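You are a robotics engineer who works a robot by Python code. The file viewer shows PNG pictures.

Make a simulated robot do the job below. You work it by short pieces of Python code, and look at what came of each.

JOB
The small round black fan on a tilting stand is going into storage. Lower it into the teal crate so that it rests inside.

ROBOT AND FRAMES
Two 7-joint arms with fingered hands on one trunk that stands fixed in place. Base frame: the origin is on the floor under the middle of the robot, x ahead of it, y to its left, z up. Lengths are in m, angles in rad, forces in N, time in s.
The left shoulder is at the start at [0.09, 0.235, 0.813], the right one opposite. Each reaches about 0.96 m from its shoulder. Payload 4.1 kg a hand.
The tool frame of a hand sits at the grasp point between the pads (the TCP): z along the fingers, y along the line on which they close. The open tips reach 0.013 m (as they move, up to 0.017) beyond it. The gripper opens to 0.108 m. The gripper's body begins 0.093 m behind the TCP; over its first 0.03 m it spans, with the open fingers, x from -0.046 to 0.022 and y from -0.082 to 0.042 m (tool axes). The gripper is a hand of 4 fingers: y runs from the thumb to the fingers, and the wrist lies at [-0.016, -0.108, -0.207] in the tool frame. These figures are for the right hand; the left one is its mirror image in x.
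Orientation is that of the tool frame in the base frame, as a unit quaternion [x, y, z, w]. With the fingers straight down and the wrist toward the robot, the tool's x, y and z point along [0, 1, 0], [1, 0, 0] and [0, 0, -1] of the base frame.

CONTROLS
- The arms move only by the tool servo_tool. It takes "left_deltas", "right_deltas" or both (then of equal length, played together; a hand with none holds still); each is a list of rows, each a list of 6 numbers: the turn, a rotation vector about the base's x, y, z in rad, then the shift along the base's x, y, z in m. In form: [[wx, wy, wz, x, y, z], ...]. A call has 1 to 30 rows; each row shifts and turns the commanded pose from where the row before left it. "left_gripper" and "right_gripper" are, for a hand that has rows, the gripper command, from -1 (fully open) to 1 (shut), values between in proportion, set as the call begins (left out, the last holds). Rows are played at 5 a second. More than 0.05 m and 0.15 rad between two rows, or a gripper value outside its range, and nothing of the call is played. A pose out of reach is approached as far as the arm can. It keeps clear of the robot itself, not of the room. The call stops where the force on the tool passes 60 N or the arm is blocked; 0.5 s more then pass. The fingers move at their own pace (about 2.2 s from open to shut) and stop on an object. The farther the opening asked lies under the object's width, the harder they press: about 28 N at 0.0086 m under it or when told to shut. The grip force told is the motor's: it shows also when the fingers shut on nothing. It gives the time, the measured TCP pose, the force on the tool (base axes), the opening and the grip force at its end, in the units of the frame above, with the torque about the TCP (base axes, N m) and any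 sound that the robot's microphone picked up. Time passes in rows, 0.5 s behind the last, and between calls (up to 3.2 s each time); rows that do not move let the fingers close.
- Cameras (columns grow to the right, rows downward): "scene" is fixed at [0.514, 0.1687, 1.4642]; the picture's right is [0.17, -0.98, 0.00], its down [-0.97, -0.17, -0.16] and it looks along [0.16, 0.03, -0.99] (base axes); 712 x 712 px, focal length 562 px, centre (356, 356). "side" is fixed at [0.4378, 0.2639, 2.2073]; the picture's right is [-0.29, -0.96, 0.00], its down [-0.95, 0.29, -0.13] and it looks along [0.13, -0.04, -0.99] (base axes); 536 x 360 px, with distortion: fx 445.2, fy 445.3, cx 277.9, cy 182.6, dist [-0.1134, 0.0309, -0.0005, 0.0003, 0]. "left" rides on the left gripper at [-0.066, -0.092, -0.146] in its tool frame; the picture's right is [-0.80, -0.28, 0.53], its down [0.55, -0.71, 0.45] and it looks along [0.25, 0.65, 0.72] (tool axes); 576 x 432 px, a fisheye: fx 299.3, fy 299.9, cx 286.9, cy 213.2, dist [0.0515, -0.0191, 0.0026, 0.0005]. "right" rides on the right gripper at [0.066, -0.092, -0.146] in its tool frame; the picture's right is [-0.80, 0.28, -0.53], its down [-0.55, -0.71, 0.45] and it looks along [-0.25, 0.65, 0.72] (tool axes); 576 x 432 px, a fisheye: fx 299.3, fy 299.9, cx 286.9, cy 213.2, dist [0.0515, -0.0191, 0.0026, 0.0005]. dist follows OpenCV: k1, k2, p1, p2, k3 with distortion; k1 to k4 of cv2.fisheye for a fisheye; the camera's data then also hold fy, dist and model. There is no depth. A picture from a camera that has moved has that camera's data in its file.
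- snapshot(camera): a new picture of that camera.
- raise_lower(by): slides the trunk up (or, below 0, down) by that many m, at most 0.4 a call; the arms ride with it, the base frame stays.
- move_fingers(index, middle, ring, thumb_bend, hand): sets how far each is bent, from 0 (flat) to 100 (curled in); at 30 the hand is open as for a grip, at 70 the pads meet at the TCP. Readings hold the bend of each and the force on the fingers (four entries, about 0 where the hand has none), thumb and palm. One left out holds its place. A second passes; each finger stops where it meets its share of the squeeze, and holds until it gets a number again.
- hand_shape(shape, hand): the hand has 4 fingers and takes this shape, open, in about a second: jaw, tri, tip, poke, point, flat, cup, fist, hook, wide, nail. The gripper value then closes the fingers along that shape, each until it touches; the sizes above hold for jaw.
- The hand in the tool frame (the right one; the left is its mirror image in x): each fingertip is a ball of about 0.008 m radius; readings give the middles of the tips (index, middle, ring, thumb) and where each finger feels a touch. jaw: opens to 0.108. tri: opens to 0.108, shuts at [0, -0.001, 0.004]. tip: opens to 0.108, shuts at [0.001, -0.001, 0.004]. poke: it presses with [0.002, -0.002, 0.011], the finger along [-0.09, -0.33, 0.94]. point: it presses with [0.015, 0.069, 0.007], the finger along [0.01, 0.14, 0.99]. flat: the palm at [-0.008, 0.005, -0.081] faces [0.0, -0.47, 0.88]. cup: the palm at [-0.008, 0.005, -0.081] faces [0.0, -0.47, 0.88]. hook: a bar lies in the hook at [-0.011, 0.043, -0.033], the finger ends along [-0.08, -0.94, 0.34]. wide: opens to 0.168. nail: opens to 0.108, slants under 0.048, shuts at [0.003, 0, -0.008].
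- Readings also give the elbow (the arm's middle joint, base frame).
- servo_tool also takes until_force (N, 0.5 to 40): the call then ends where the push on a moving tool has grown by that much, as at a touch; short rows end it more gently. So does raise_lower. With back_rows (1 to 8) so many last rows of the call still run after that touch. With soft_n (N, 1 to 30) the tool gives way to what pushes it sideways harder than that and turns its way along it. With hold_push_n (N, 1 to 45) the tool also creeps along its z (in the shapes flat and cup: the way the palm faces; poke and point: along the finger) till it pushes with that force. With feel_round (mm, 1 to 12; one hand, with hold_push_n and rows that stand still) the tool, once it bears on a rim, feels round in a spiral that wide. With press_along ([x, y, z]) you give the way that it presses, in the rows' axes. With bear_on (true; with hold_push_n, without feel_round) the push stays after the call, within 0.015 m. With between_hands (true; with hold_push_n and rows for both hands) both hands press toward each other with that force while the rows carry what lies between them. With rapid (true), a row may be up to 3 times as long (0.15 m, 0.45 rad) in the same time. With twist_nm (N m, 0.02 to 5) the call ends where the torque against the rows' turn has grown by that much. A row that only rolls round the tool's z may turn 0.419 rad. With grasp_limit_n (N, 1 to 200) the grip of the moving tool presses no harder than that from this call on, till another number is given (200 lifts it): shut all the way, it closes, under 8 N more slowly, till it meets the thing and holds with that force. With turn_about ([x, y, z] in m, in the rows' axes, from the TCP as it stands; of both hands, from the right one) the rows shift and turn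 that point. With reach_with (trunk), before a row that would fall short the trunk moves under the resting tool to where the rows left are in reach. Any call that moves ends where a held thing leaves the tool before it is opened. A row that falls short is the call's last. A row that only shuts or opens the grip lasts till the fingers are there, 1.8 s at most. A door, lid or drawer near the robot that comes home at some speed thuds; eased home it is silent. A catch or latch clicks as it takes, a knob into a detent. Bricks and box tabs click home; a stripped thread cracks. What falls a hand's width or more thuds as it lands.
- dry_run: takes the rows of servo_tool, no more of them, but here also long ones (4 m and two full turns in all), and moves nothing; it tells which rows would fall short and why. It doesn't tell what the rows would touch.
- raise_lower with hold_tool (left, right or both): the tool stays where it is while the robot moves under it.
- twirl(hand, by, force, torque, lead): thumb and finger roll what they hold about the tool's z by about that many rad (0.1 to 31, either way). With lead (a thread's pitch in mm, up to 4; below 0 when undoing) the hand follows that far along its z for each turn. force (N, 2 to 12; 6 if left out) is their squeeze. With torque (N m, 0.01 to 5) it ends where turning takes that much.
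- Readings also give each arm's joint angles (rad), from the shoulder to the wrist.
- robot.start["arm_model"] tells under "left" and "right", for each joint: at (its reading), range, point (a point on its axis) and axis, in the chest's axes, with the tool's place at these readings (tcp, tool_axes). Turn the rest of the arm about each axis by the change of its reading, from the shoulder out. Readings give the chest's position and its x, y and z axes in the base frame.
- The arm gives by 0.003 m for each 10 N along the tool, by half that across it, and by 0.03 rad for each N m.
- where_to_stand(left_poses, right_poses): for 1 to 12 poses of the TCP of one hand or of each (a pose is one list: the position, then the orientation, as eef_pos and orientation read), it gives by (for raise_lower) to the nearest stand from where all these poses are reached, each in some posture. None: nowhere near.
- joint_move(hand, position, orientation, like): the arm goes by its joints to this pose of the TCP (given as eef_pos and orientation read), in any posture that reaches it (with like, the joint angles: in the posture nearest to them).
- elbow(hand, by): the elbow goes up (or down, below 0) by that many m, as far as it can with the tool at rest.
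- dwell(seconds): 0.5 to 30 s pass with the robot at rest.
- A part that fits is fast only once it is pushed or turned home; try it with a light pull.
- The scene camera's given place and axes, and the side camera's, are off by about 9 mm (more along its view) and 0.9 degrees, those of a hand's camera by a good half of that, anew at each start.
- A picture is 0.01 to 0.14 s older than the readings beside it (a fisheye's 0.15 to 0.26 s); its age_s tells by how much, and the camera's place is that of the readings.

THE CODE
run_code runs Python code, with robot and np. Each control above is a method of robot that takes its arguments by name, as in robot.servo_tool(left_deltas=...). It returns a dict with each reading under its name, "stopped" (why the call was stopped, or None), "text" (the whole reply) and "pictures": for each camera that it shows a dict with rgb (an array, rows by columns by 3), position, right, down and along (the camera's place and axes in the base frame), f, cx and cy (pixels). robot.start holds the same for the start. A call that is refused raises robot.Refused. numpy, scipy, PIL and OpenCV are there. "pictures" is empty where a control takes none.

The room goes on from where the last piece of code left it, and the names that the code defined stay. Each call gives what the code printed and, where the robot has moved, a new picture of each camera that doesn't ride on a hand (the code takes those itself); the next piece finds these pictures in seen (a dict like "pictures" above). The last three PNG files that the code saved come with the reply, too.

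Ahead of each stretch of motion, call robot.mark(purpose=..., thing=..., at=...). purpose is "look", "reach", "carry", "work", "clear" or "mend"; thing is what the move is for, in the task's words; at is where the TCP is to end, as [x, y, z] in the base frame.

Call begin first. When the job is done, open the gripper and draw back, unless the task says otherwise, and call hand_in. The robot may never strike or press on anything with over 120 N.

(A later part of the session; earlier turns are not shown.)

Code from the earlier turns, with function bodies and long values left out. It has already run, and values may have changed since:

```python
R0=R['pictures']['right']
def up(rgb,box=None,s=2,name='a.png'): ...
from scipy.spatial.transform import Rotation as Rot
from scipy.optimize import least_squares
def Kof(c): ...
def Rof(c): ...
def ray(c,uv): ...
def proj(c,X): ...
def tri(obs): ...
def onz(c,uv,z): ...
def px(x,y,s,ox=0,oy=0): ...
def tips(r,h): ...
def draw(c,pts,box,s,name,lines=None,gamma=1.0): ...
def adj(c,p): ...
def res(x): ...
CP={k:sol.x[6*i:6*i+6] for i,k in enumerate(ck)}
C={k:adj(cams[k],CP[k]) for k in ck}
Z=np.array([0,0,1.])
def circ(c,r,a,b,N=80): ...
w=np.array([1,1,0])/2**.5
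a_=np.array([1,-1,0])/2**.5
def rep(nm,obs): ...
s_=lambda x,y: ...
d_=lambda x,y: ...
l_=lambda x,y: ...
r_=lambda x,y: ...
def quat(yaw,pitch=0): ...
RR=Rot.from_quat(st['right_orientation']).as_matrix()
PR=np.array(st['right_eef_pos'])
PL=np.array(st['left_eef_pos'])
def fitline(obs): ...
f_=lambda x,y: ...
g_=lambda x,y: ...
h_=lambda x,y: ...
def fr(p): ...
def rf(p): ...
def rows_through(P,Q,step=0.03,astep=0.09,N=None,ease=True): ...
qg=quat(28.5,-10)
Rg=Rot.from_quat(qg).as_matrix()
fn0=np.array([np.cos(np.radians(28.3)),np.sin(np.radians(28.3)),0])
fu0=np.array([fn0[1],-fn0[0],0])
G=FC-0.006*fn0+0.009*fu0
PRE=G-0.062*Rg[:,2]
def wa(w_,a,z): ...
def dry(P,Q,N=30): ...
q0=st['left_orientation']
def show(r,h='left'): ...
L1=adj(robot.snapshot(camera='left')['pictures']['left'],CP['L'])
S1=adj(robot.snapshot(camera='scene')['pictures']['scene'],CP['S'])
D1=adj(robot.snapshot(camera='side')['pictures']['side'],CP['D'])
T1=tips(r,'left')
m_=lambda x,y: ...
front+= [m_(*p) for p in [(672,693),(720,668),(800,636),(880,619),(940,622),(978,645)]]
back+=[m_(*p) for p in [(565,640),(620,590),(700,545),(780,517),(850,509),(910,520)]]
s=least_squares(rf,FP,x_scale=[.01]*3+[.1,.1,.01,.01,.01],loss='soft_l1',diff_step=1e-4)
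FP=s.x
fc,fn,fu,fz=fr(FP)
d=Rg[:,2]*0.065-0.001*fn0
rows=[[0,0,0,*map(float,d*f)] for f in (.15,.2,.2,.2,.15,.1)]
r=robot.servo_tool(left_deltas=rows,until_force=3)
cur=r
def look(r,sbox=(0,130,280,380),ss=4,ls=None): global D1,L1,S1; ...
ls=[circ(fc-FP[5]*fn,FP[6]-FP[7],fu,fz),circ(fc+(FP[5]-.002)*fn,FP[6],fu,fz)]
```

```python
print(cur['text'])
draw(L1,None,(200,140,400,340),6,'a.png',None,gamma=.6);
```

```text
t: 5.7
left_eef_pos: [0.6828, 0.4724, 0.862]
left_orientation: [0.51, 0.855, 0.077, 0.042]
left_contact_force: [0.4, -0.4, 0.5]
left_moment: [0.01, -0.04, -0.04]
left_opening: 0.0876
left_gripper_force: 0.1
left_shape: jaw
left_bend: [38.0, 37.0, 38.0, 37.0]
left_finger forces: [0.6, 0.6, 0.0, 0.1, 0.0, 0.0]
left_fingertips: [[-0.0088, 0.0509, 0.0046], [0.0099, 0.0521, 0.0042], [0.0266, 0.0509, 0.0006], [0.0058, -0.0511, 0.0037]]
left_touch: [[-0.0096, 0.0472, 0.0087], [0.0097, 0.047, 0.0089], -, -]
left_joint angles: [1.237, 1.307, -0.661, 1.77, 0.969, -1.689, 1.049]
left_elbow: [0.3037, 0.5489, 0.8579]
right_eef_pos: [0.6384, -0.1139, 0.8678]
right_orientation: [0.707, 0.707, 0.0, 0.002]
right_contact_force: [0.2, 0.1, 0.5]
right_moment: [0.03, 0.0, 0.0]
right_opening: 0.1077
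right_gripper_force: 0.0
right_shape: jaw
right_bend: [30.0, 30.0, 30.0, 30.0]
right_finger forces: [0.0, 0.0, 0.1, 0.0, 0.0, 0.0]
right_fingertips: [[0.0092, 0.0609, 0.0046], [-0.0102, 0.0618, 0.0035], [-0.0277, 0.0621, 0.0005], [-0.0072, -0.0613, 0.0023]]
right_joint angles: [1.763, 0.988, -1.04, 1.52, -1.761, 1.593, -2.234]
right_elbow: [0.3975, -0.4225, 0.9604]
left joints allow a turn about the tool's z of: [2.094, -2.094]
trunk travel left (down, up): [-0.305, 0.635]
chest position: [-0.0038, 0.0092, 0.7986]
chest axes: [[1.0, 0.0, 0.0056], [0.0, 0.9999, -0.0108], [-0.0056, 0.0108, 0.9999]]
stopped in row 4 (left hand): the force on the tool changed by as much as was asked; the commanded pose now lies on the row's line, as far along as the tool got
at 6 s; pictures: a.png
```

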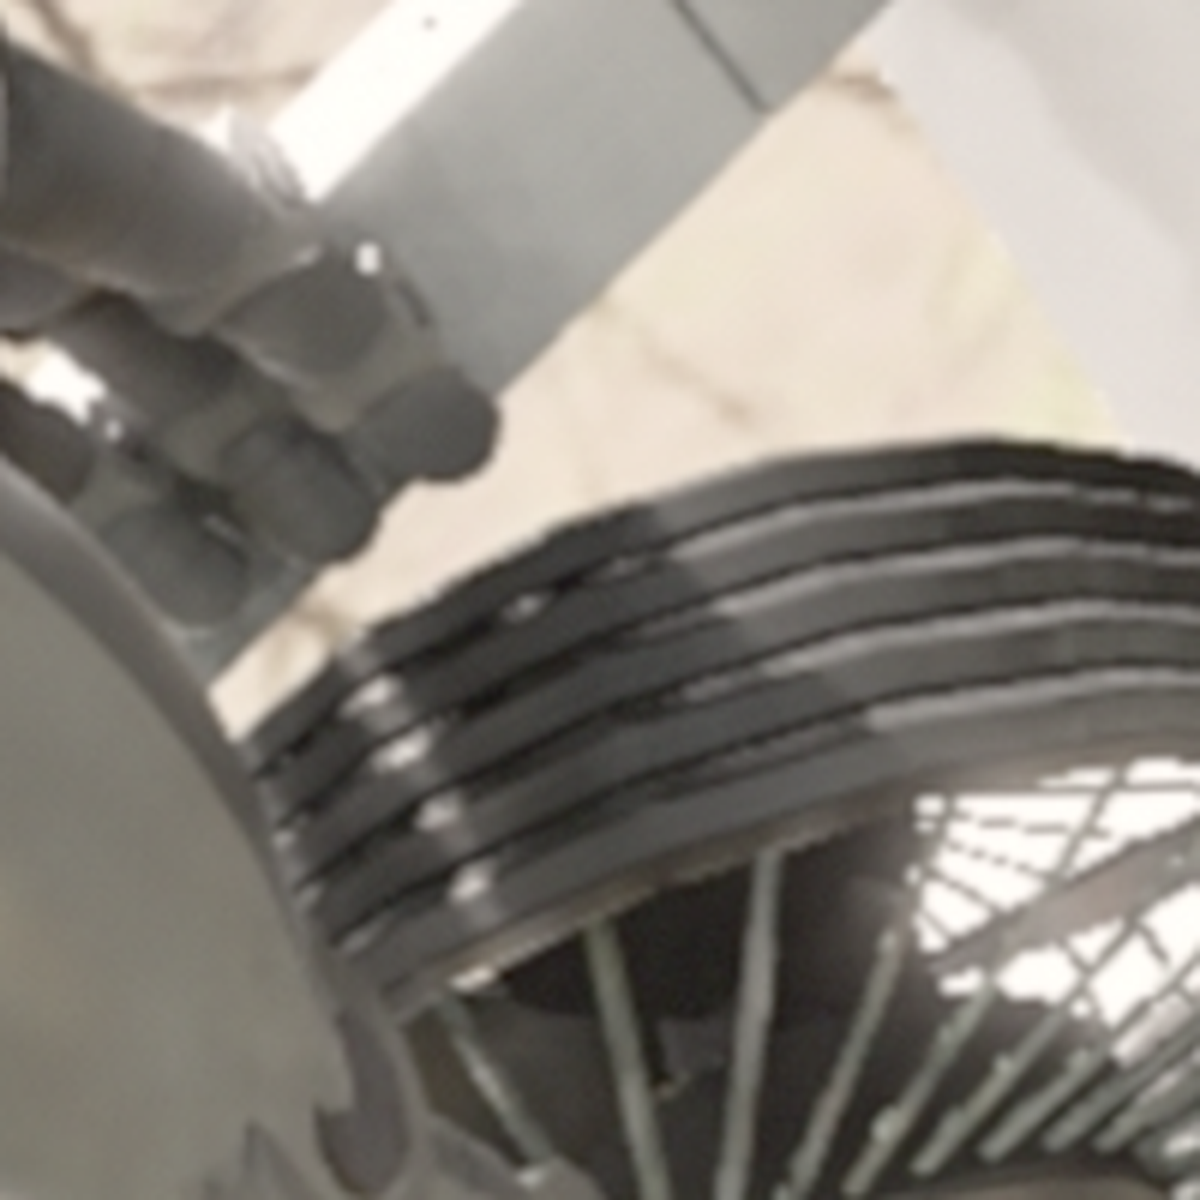

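```python
rows=[[0,0,0,*map(float,0.002*fu0)],[0,0,0,*map(float,0.002*fu0-0.002*Z)],[0,0,0,*map(float,0.001*fu0-0.007*Z)],[0,0,0,0,0,-0.008],[0,0,0,0,0,-0.008],[0,0,0,0,0,-0.005]]
r=robot.servo_tool(left_deltas=rows,left_gripper=-0.86,until_force=3); show(r); cur=r; print(r.get('left_touch'))
look(r,ls=ls)
```

```text
stopped None t 7.8
  eef_pos [0.6844, 0.4671, 0.8319]
  orientation [0.51, 0.855, 0.077, 0.042]
  contact_force [1.9, -0.2, 2.2]
  moment [0.02, -0.06, -0.02]
  opening 0.1018
  gripper_force 0.1
  bend [32.0, 32.0, 33.0, 31.0]
  finger forces [2.3, 0.0, 0.1, 0.0, 0.0, 0.1]
  fingertips [[-0.0092, 0.0596, 0.004], [0.0103, 0.057, 0.0036], [0.0275, 0.0582, 0.0001], [0.0075, -0.0581, 0.0032]]
  joint angles [1.175, 1.306, -0.663, 1.812, 0.939, -1.66, 1.089]
  elbow [0.3058, 0.5519, 0.8423]
  chest [-0.0038, 0.0091, 0.7987] R elbow [0.3973, -0.4204, 0.9625] R force [-0.2, 0.3, 0.8]
   ['t: 7.8', "left joints allow a turn about the tool's z of: [2.269, -2.269]"]
[[-0.0078, 0.0463, -0.0214], None, None, None]
[[0.741  0.4872 0.8383]
 [0.7294 0.5031 0.8384]
 [0.7218 0.5185 0.8422]
 [0.631  0.4468 0.8186]] [0.8685 0.8716 0.877  0.7621] [ 0.05    0.0474  0.0479 -0.066 ]
at 8 s; pictures: scene, side, a.png, b.png
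```

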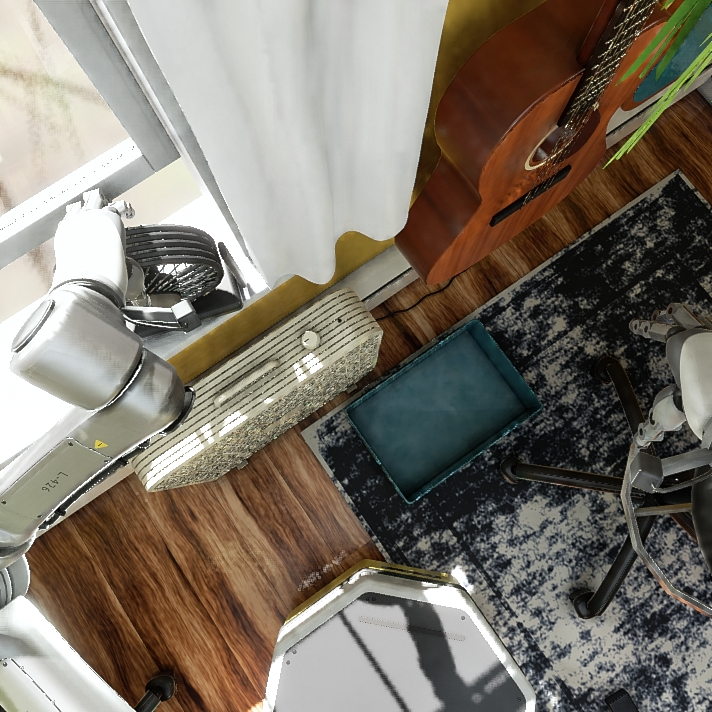

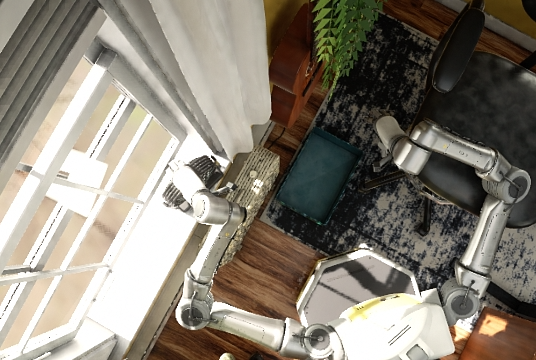

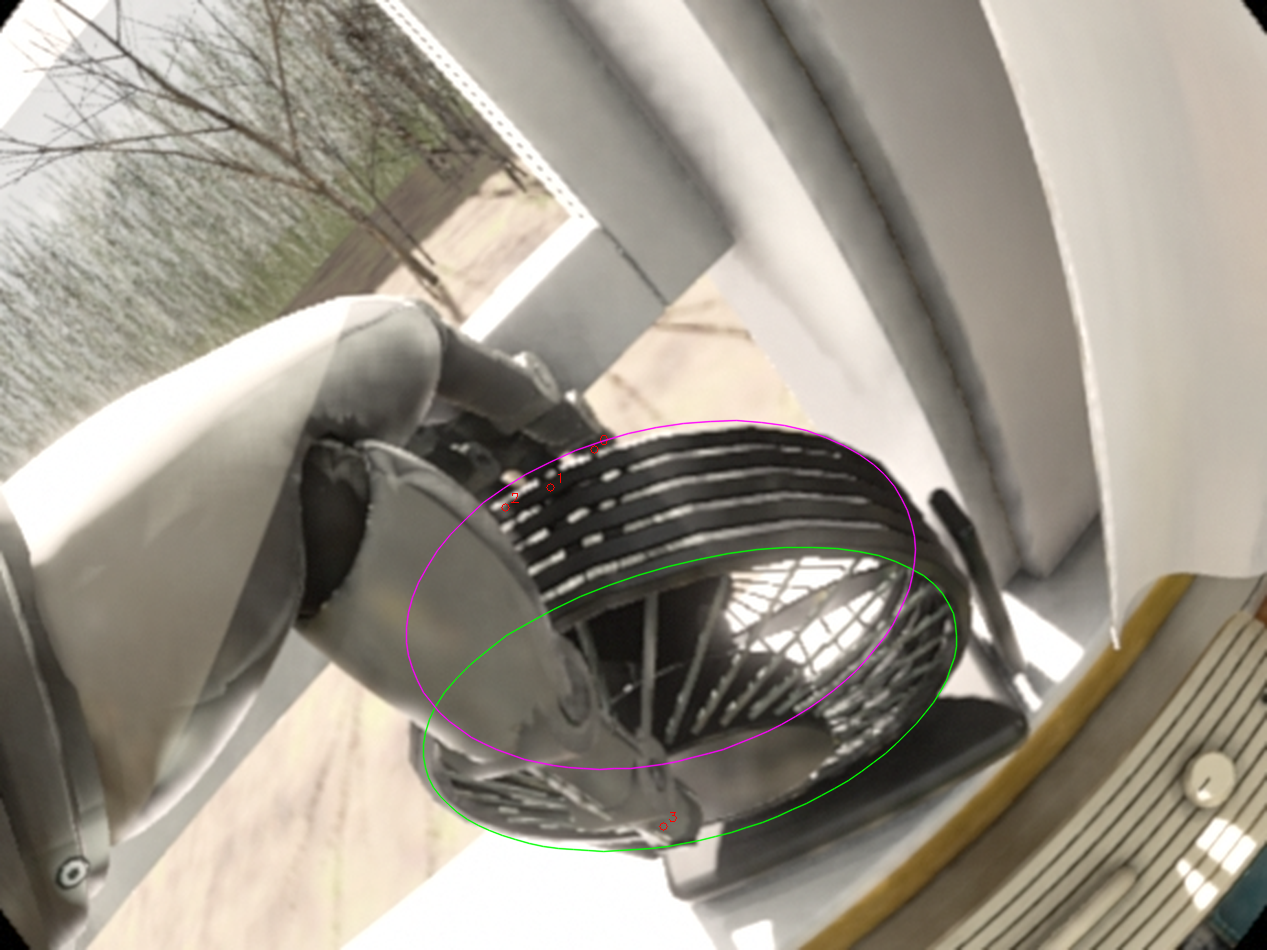

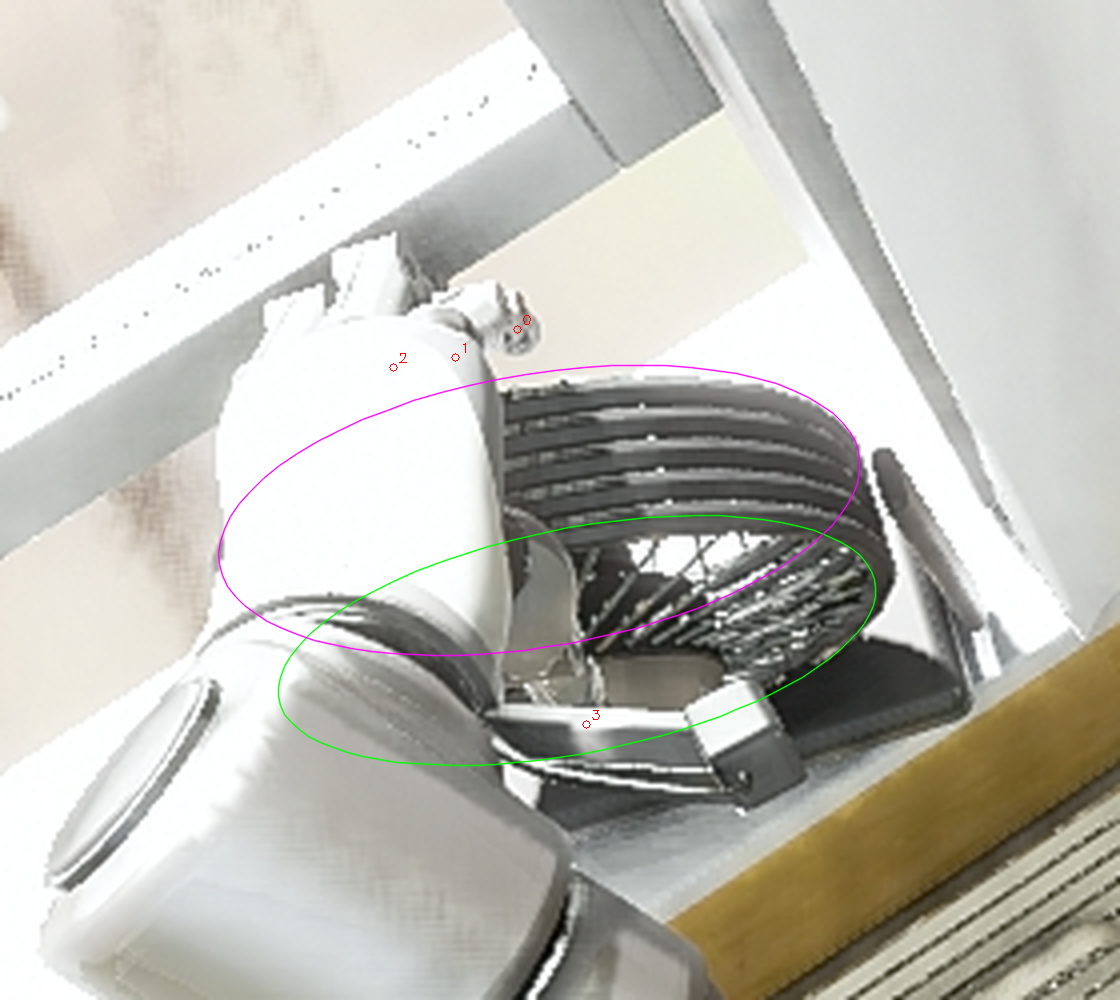

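```python
r=robot.servo_tool(left_deltas=[[0,0,0,0,0,0]],left_gripper=1); show(r); cur=r; print(r.get('left_touch'))
look(r,ls=ls)
```

```text
stopped None t 9.8
  eef_pos [0.6841, 0.4676, 0.8322]
  orientation [0.51, 0.856, 0.076, 0.041]
  contact_force [-0.3, -0.1, -0.5]
  moment [-0.1, 0.09, -0.04]
  opening 0.0767
  gripper_force 28.1
  bend [37.0, 41.0, 40.0, 46.0]
  finger forces [10.6, 4.8, 2.0, 0.0, 17.5, 0.0]
  fingertips [[-0.0087, 0.0515, 0.0062], [0.0099, 0.0464, 0.0047], [0.0262, 0.048, 0.0001], [0.0037, -0.0405, 0.0029]]
  joint angles [1.175, 1.306, -0.663, 1.812, 0.942, -1.66, 1.089]
  elbow [0.3058, 0.5519, 0.8423]
  chest [-0.0039, 0.0092, 0.7986] R elbow [0.3973, -0.4204, 0.9625] R force [0.5, -0.8, -0.9]
   ['t: 9.8', "left joints allow a turn about the tool's z of: [2.269, -2.269]"]
[[-0.0088, 0.0437, -0.0238], [0.01, 0.0427, 0.0036], [0.0266, 0.0422, -0.0004], [0.0039, -0.0341, 0.0022]]
[[0.7338 0.4846 0.8349]
 [0.7203 0.4985 0.8356]
 [0.7132 0.5131 0.8405]
 [0.6477 0.4521 0.8224]] [0.8615 0.8618 0.8672 0.7777] [ 0.0424  0.0371  0.0378 -0.0488]
at 10 s; pictures: scene, side, a.png, b.png
```

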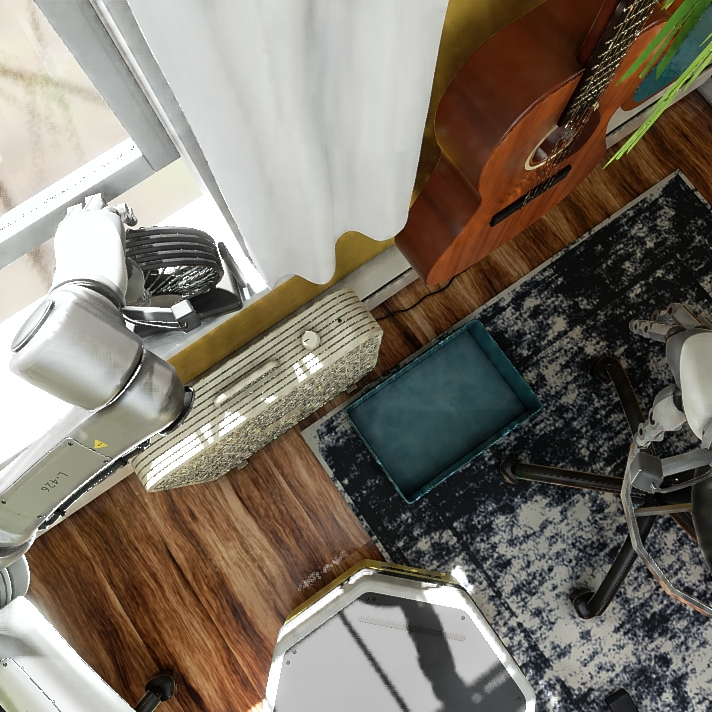

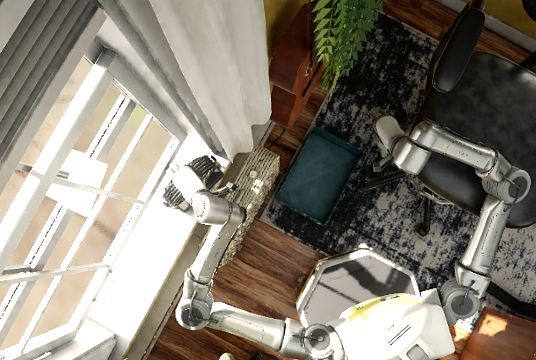

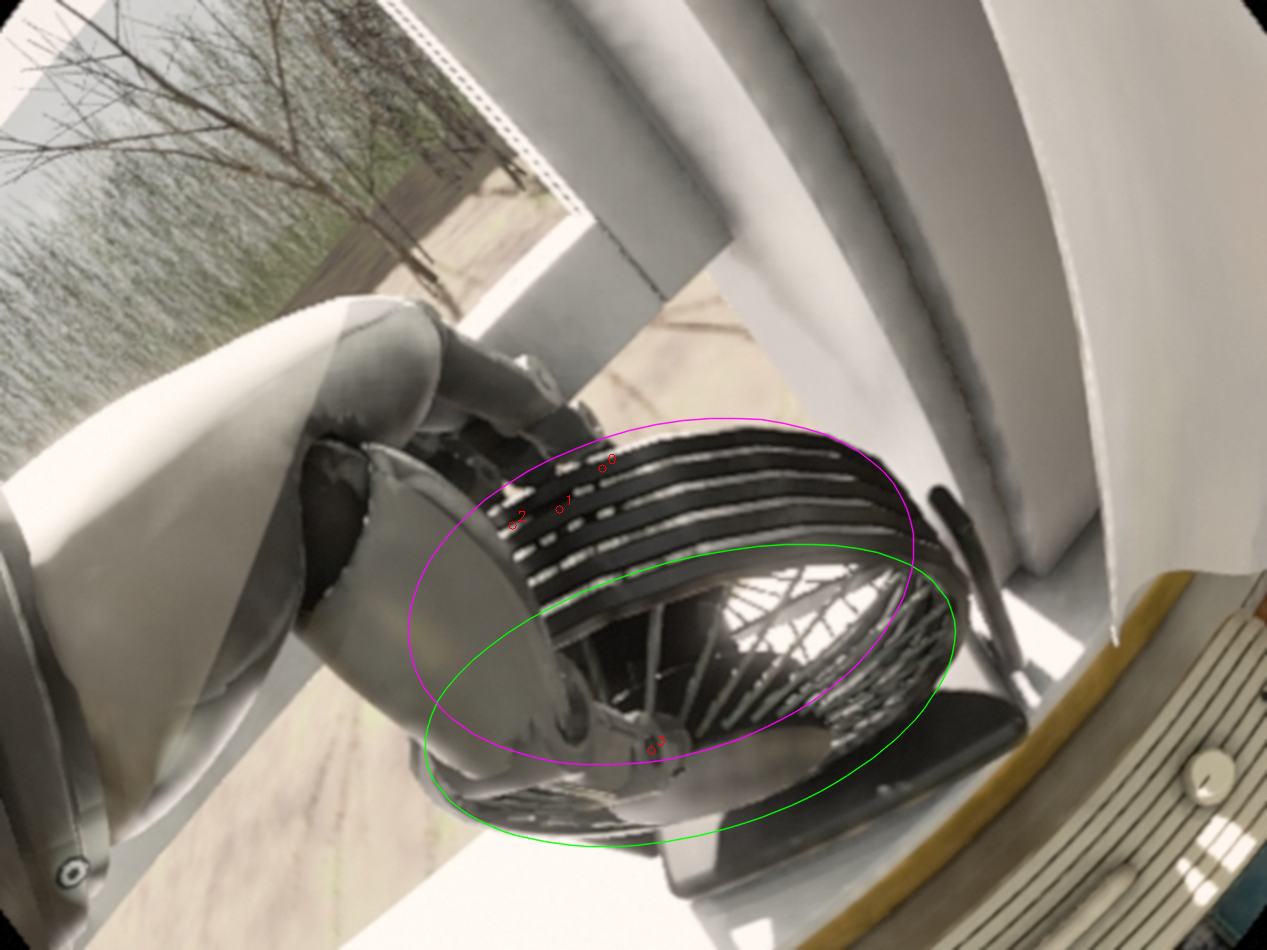

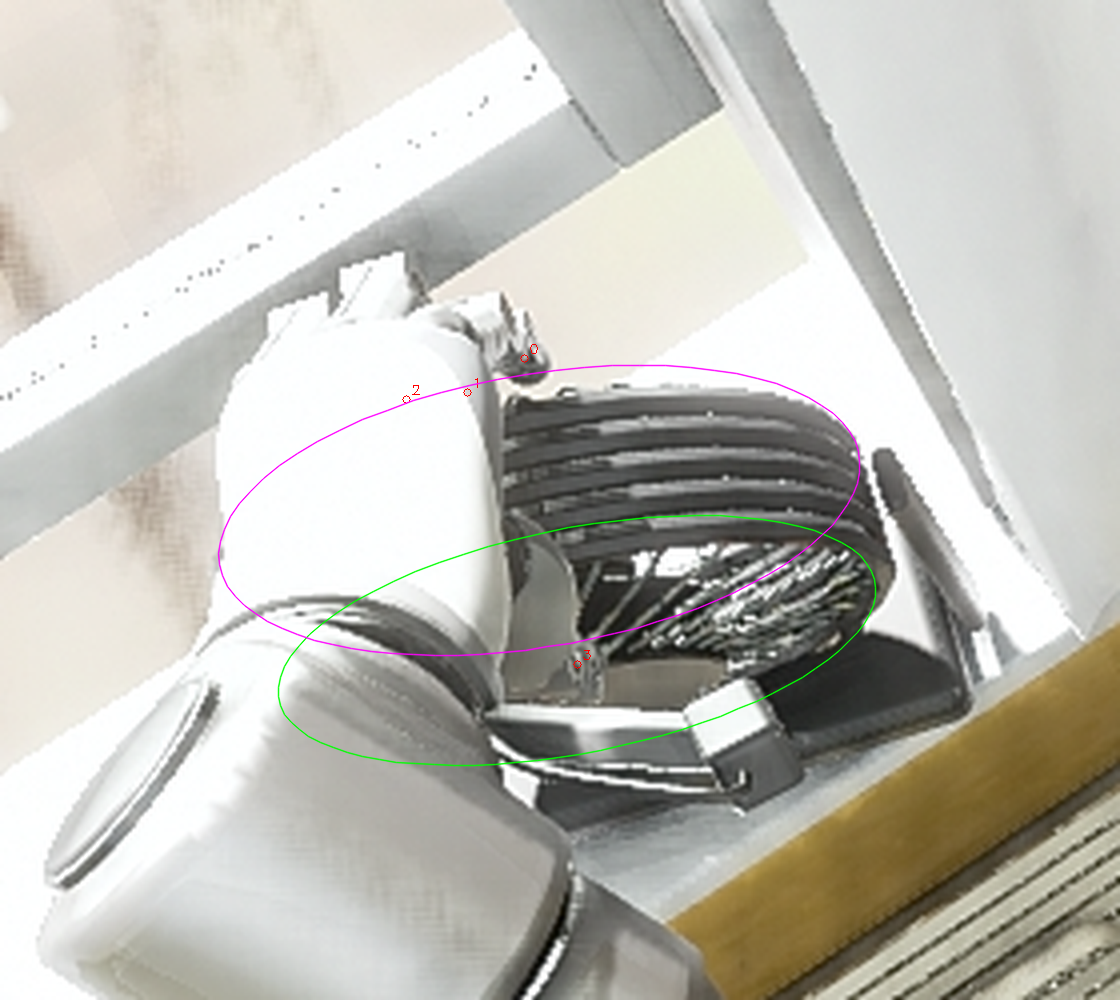

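```python
PLACE=wa(.448,.455,.21)
robot.mark(purpose='carry',thing='small round black fan',at=[float(v) for v in PLACE])
Lg=L1; rg=cur
rows=[[0,0,0,0,0,0.004],[0,0,0,0,0,0.006],[0,0,0,*map(float,0.007*Z-0.002*fn0)],[0,0,0,*map(float,0.005*Z-0.004*fn0)]]
r=robot.servo_tool(left_deltas=rows); show(r); cur=r; print(r.get('left_touch'))
look(r,ls=None)
```

```text
stopped None t 11.2
  eef_pos [0.6803, 0.4647, 0.8542]
  orientation [0.51, 0.856, 0.074, 0.045]
  contact_force [-0.2, 0.5, -7.5]
  moment [-0.11, 0.04, 0.0]
  opening 0.0668
  gripper_force 27.8
  bend [40.0, 41.0, 41.0, 51.0]
  finger forces [12.6, 7.9, 4.2, 0.1, 25.8, 0.0]
  fingertips [[-0.0079, 0.0468, 0.006], [0.0099, 0.0464, 0.0047], [0.0278, 0.0473, 0.0003], [0.0037, -0.0405, 0.0029]]
  joint angles [1.215, 1.306, -0.651, 1.805, 0.965, -1.698, 1.079]
  elbow [0.3043, 0.5497, 0.8501]
  chest [-0.0042, 0.0092, 0.7981] R elbow [0.3973, -0.4204, 0.9625] R force [-0.6, 0.0, -0.4]
   ['t: 11.2', "left joints allow a turn about the tool's z of: [2.094, -2.269]"]
[[-0.0088, 0.0424, -0.024], [0.0099, 0.0417, 0.0041], [0.0272, 0.0413, -0.0004], [0.0044, -0.0355, 0.004]]
[[0.7255 0.4802 0.8564]
 [0.7165 0.4955 0.8576]
 [0.7081 0.5114 0.862 ]
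 [0.6439 0.4492 0.8444]] [0.8526 0.857  0.8623 0.7729] [ 0.033   0.0324  0.0325 -0.0535]
at 11 s; pictures: scene, side, a.png, b.png
```

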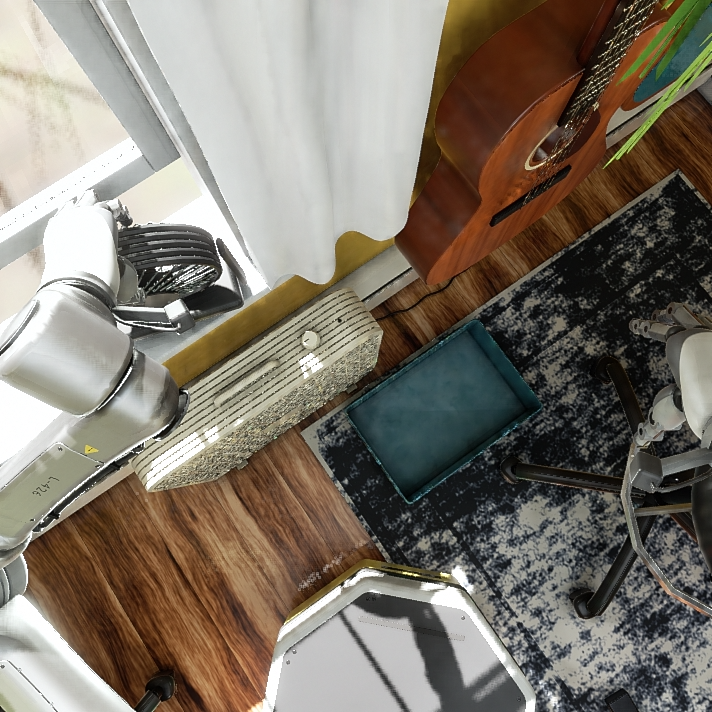

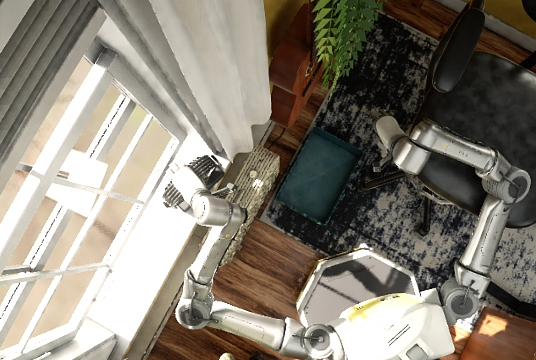

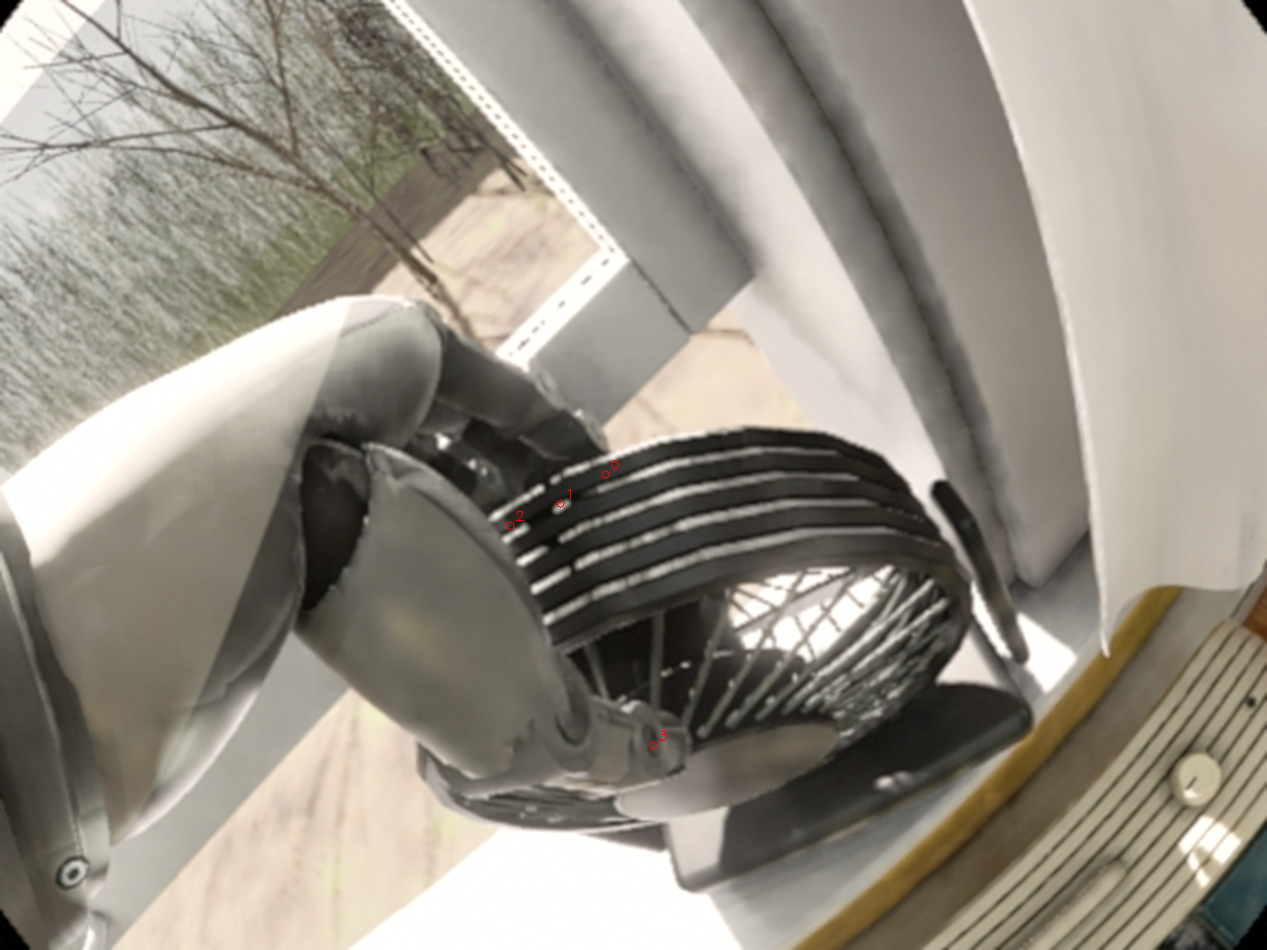

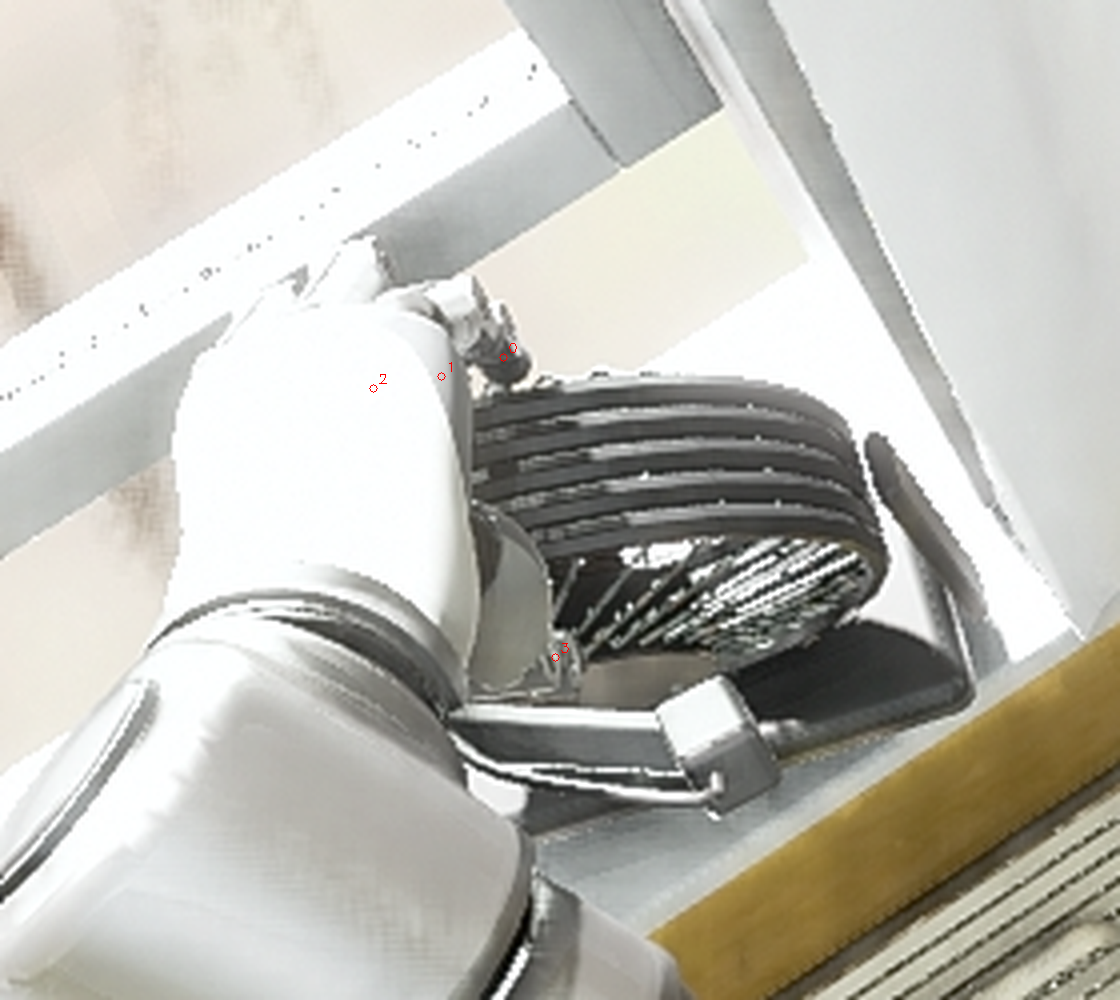

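```python
AM=robot.start['arm_model']
def fk(h,q,r):
    m=AM[h]; Rc=np.array(r['chest axes']).T; pc=np.array(r['chest position'])
    Rm=np.eye(3); t=np.zeros(3); pts=[]; axs=[]
    for i in range(7):
        p=Rm@np.array(m['point'][i])+t; ax=Rm@np.array(m['axis'][i]); pts.append(p); axs.append(ax)
        dR=Rot.from_rotvec(ax/np.linalg.norm(ax)*(q[i]-m['at'][i])).as_matrix(); Rm=dR@Rm; t=dR@(t-p)+p
    tcp=Rm@np.array(m['tcp'])+t; Rt=Rm@np.array(m['tool_axes']).T
    return np.array(pts)@Rc.T+pc,np.array(axs)@Rc.T,Rc@tcp+pc,Rc@Rt
def follow(q,pp,rr,r,h='left'):
    q=np.array(q,float); out=[]; lim=np.array(AM[h]['range'])
    for p,R_ in zip(pp,rr):
        for it in range(25):
            pts,axs,tcp,Rt=fk(h,q,r); e=np.r_[p-tcp,Rot.from_matrix(R_.as_matrix()@Rt.T).as_rotvec()]
            J=np.vstack([np.cross(axs,tcp-pts).T,axs.T]); q=np.clip(q+J.T@np.linalg.solve(J@J.T+1e-4*np.eye(6),e),lim[:,0],lim[:,1])
        out.append((q.copy(),pts,np.linalg.norm(e[:3])))
    return out
p0=np.array(cur['left_eef_pos']); qc=cur['left_orientation']
print(fk('left',cur['left_joint angles'],cur)[2],p0,p0@w,p0@a_)
qp=quat(34,-10)
HOV=wa(.446,.46,.345)
WP=[p0,wa(.70,.125,.857),wa(.595,.185,.815),wa(.49,.31,.70),wa(.45,.425,.50),HOV]; WQ=[qc,qg,qg,qg,qp,qp]
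rows,pp,rr=rows_through(WP,WQ,N=30)
print(max(np.linalg.norm(x[3:]) for x in rows))
Rl=Rot.from_quat(rg['left_orientation']).as_matrix(); Pl=np.array(rg['left_eef_pos'])
fanpts=np.array([fc+uu*fu0+nn*fn0+Z*(zz-fc[2]) for uu in (-.113,0,.113) for nn in (-.05,.05) for zz in (.627,.70,.79,.85)]); fanT=(fanpts-Pl)@Rl
handT=np.array([[.01,.078,-.04],[-.066,-.092,-.146],[.016,-.108,-.207],[0,0,0]])
def boxd(X,lo,hi):
    Y=np.c_[X@w,X@a_,X[:,2]]; return np.linalg.norm(np.maximum(0,np.maximum(np.array(lo)-Y,Y-np.array(hi))),axis=1).min()
rp=fk('right',cur['right_joint angles'],cur)[0]; rpts=np.vstack([tips(cur,'right'),R0['position'],rp[5:],PR+Z*.08])
sim=follow(cur['left_joint angles'],pp,rr,cur)
for i in range(0,31,2):
    X=np.vstack([fanT,handT])@rr[i].as_matrix().T+pp[i]; q,pts,e=sim[i]; arm=np.vstack([np.linspace(pts[3],pts[5],6)])
    print(i,pp[i].round(3),'curt %.3f box %.3f guit %.3f Rhand %.3f'%(boxd(X,(.71,.27,.64),(1,.6,2)),boxd(X,(.605,-.06,0),(.74,.40,.545)),boxd(X,(.62,.48,.3),(.8,1,1.5)),np.linalg.norm(np.vstack([X,arm])[:,None]-rpts,axis=2).min()),'elb',pts[3].round(2),'armbox %.2f'%boxd(arm,(.605,-.06,0),(.74,.40,.545)),q.round(2),round(e,3))
print(robot.dry_run(left_deltas=rows)['text'])
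```

```text
[0.6841 0.4556 0.8512] [0.6803 0.4647 0.8542] 0.8096372644585969 0.15245222202381967
0.03779863732678552
0 [0.68  0.465 0.854] curt 0.004 box 0.105 guit 0.218 Rhand 0.407 elb [0.3  0.56 0.85] armbox 0.33 [ 1.2   1.33 -0.63  1.81  0.98 -1.68  1.07] 0.0
2 [0.661 0.458 0.855] curt 0.014 box 0.106 guit 0.224 Rhand 0.398 elb [0.29 0.56 0.85] armbox 0.34 [ 1.18  1.36 -0.61  1.88  1.01 -1.7   1.11] 0.0
4 [0.626 0.443 0.857] curt 0.027 box 0.106 guit 0.237 Rhand 0.379 elb [0.27 0.57 0.86] armbox 0.35 [ 1.15  1.42 -0.56  2.01  1.06 -1.75  1.19] 0.0
6 [0.585 0.41  0.857] curt 0.033 box 0.106 guit 0.243 Rhand 0.347 elb [0.26 0.58 0.87] armbox 0.36 [ 1.14  1.45 -0.53  2.17  1.13 -1.84  1.31] 0.0
8 [0.561 0.352 0.843] curt 0.037 box 0.091 guit 0.219 Rhand 0.295 elb [0.29 0.56 0.86] armbox 0.34 [ 1.2   1.37 -0.56  2.31  1.15 -1.96  1.48] 0.0
10 [0.552 0.286 0.813] curt 0.086 box 0.062 guit 0.179 Rhand 0.242 elb [0.32 0.54 0.87] armbox 0.34 [ 1.34  1.28 -0.76  2.42  1.17 -2.01  1.71] 0.0
12 [0.554 0.225 0.78 ] curt 0.093 box 0.029 guit 0.140 Rhand 0.203 elb [0.36 0.5  0.89] armbox 0.34 [ 1.47  1.17 -0.99  2.44  1.15 -2.01  1.91] 0.0
14 [0.56  0.168 0.739] curt 0.126 box 0.000 guit 0.118 Rhand 0.190 elb [0.4  0.45 0.89] armbox 0.34 [ 1.54  1.02 -1.18  2.43  1.1  -2.01  2.08] 0.0
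16 [0.567 0.121 0.693] curt 0.143 box 0.025 guit 0.117 Rhand 0.158 elb [0.43 0.41 0.87] armbox 0.32 [ 1.53  0.88 -1.3   2.37  1.02 -2.01  2.19] 0.0
18 [0.58  0.082 0.639] curt 0.153 box 0.046 guit 0.121 Rhand 0.146 elb [0.45 0.37 0.83] armbox 0.29 [ 1.49  0.73 -1.4   2.27  0.92 -2.    2.26] 0.0
20 [0.599 0.048 0.58 ] curt 0.172 box 0.061 guit 0.126 Rhand 0.171 elb [0.46 0.33 0.8 ] armbox 0.25 [ 1.44  0.6  -1.49  2.11  0.84 -1.97  2.31] 0.0
22 [0.615 0.023 0.517] curt 0.201 box 0.071 guit 0.114 Rhand 0.202 elb [0.47 0.29 0.76] armbox 0.22 [ 1.39  0.49 -1.57  1.95  0.76 -1.9   2.33] 0.0
24 [0.627 0.006 0.453] curt 0.234 box 0.075 guit 0.109 Rhand 0.248 elb [0.46 0.27 0.72] armbox 0.20 [ 1.33  0.4  -1.65  1.79  0.68 -1.81  2.35] 0.0
26 [ 0.635 -0.005  0.397] curt 0.272 box 0.076 guit 0.107 Rhand 0.296 elb [0.46 0.25 0.69] armbox 0.18 [ 1.27  0.32 -1.71  1.65  0.62 -1.72  2.35] 0.0
28 [ 0.639 -0.009  0.362] curt 0.297 box 0.076 guit 0.106 Rhand 0.322 elb [0.45 0.24 0.67] armbox 0.18 [ 1.24  0.28 -1.75  1.55  0.59 -1.66  2.36] 0.0
30 [ 0.641 -0.01   0.345] curt 0.310 box 0.076 guit 0.105 Rhand 0.335 elb [0.45 0.23 0.66] armbox 0.17 [ 1.22  0.26 -1.77  1.5   0.58 -1.63  2.36] 0.0
every row is in reach
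left fingertips at the last pose, as now bent (base frame): [[0.683, 0.01, 0.347], [0.672, 0.024, 0.349], [0.662, 0.038, 0.353], [0.604, -0.029, 0.335]]
at 11 s; pictures: scene, side
```

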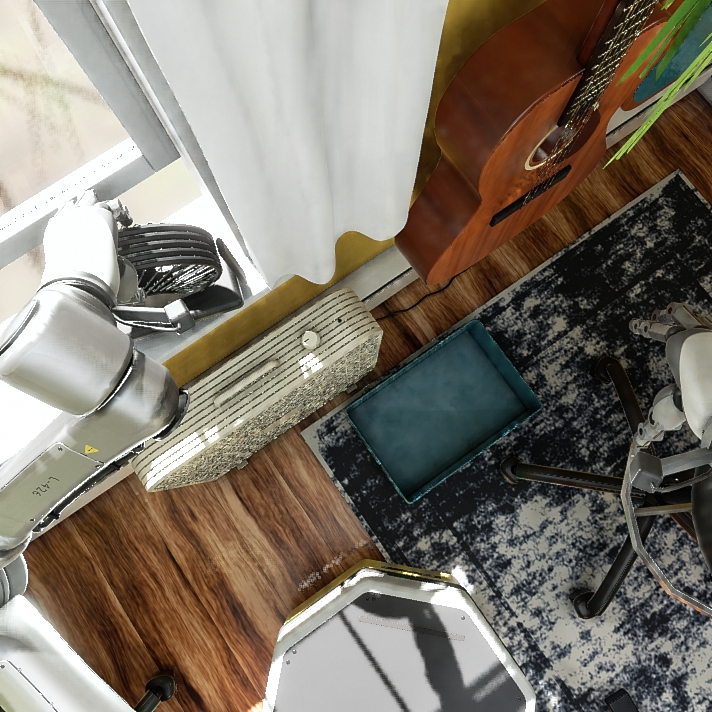

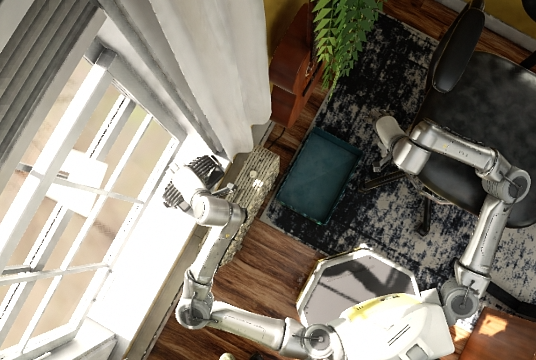

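```python
def check(WP,WQ,verbose=False):
    rows,pp,rr=rows_through(WP,WQ,N=30); sim=follow(cur['left_joint angles'],pp,rr,cur); M=[]
    for i in range(31):
        X=np.vstack([fanT,handT])@rr[i].as_matrix().T+pp[i]; q,pts,e=sim[i]; arm=np.linspace(pts[3],pts[5],6)
        M.append([boxd(X,(.71,.27,.64),(1,.6,2)) if i>4 else 1,boxd(X,(.605,-.06,0),(.74,.40,.545)),boxd(X,(.62,.48,.3),(.8,1,1.5)),np.linalg.norm(np.vstack([X,arm])[:,None]-rpts,axis=2).min(),2.513-q[3],-e])
    print(np.min(M,0).round(3),round(max(np.linalg.norm(x[3:]) for x in rows),3),robot.dry_run(left_deltas=rows)['text'].split('left fingertips')[0][:200].strip()); return rows
cands={}
for nm,m1,m2,y1,y2 in [('a',(.585,.19,.83),(.475,.33,.735),28.5,28.5),('b',(.585,.19,.83),(.475,.33,.735),30,36),('c',(.585,.20,.825),(.47,.335,.72),30,36),('d',(.59,.19,.82),(.47,.32,.72),32,38),('e',(.585,.20,.83),(.475,.345,.74),28.5,32),('f',(.585,.19,.82),(.465,.32,.71),28.5,32)]:
    qp=quat(max(34,y2),-10)
    print(nm,end=' '); cands[nm]=check([p0,wa(.70,.118,.857),wa(*m1),wa(*m2),wa(.447,.43,.51),HOV],[qc,qg,quat(y1,-10),quat(y2,-10),qp,qp])
```

```text
a [ 0.03   0.023  0.105  0.114  0.096 -0.   ] 0.04 every row is in reach
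b [ 0.03   0.032  0.105  0.102  0.102 -0.   ] 0.04 every row is in reach
c [ 0.028  0.027  0.105  0.106  0.116 -0.   ] 0.04 every row is in reach
d [ 0.029  0.024  0.106  0.113  0.099 -0.   ] 0.039 every row is in reach
e [ 0.027  0.029  0.105  0.095  0.121 -0.   ] 0.04 every row is in reach
f [ 0.03   0.019  0.105  0.127  0.072 -0.   ] 0.039 every row is in reach
at 11 s; pictures: scene, side
```

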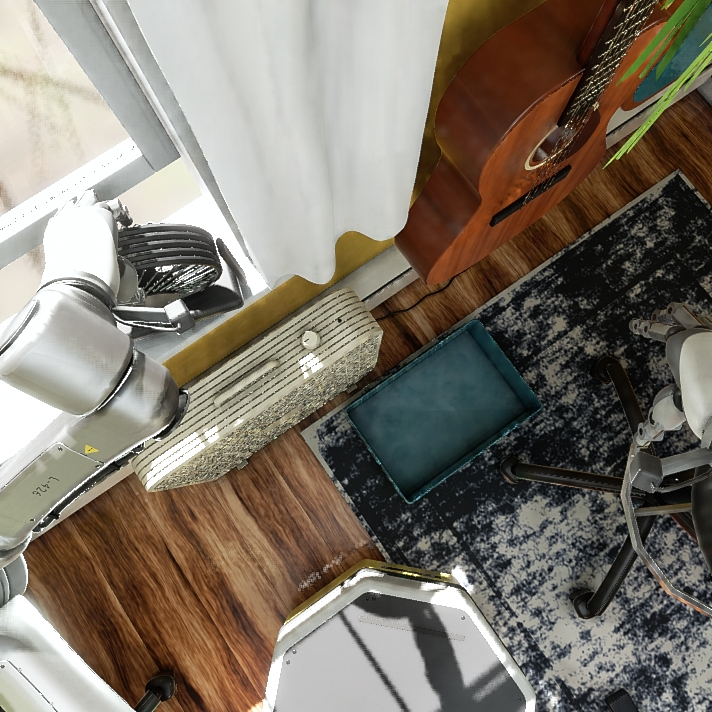

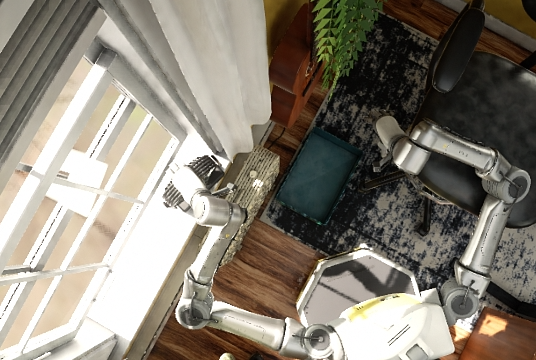

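```python
def gap(WP,WQ):
    rows,pp,rr=rows_through(WP,WQ,N=30); sim=follow(cur['left_joint angles'],pp,rr,cur); best=(9,)
    rpt,rax,_,_=fk('right',cur['right_joint angles'],cur); off=PR-fk('right',cur['right_joint angles'],cur)[2]
    RB=[('cam',R0['position']-0.01*np.array(R0['along']),.026)]+[('tip',t,.012) for t in tips(cur,'right')]+[('hand',PR+RR@np.array([-.01,-.02,-.1]),.06),('wrist',rpt[5]+off,.055),('wr2',rpt[6]+off,.05)]
    for i in range(31):
        q=sim[i][0]; pts,axs,tcp,_=fk('left',q,cur); o=pp[i]-tcp; Rm=rr[i].as_matrix()
        LB=[('j6',pts[5]+o+axs[5]*t,.047) for t in (-.02,.03,.08)]+[('fore',(pts[5]+o+axs[5]*.07)*(1-t)+pts[3]*t,.045) for t in (.2,.4,.6)]+[('cam',pp[i]+Rm@np.array([-.068,-.098,-.153]),.026),('hand',pp[i]+Rm@np.array([.01,-.02,-.1]),.06),('wr',pts[6]+o,.05)]+[('fan',pp[i]+Rm@f,.005) for f in fanT]
        for a,pa,ra in LB:
            for b,pb,rb in RB:
                d=np.linalg.norm(pa-pb)-ra-rb
                if d<best[0]: best=(round(d,3),i,a,b,pa.round(3))
    return best
for nm,m1,m2,m3,y1,y2 in [('b',(.585,.19,.83),(.475,.33,.735),(.447,.43,.51),30,36),('g',(.585,.19,.83),(.475,.315,.735),(.447,.385,.53),30,36),('h',(.585,.19,.83),(.47,.31,.725),(.447,.37,.53),31,38),('i',(.585,.19,.83),(.467,.315,.725),(.447,.37,.53),30,34)]:
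    qp=quat(max(34,y2),-10); WP=[p0,wa(.70,.118,.857),wa(*m1),wa(*m2),wa(*m3),HOV]; WQ=[qc,qg,quat(y1,-10),quat(y2,-10),qp,qp]
    print(nm,gap(WP,WQ),end=' '); cands[nm]=check(WP,WQ)
```

```text
b (np.float64(0.06), 17, 'cam', 'tip', array([ 0.519, -0.05 ,  0.832])) [ 0.03   0.032  0.105  0.102  0.102 -0.   ] 0.04 every row is in reach
g (np.float64(0.08), 15, 'j6', 'cam', array([0.449, 0.044, 0.939])) [ 0.03   0.033  0.105  0.122  0.1   -0.   ] 0.039 every row is in reach
h (np.float64(0.084), 15, 'j6', 'cam', array([0.445, 0.042, 0.933])) [ 0.03   0.034  0.106  0.129  0.101 -0.   ] 0.039 every row is in reach
i (np.float64(0.088), 15, 'j6', 'cam', array([0.441, 0.047, 0.936])) [ 0.03   0.032  0.105  0.133  0.096 -0.   ] 0.039 every row is in reach
at 11 s; pictures: scene, side
```

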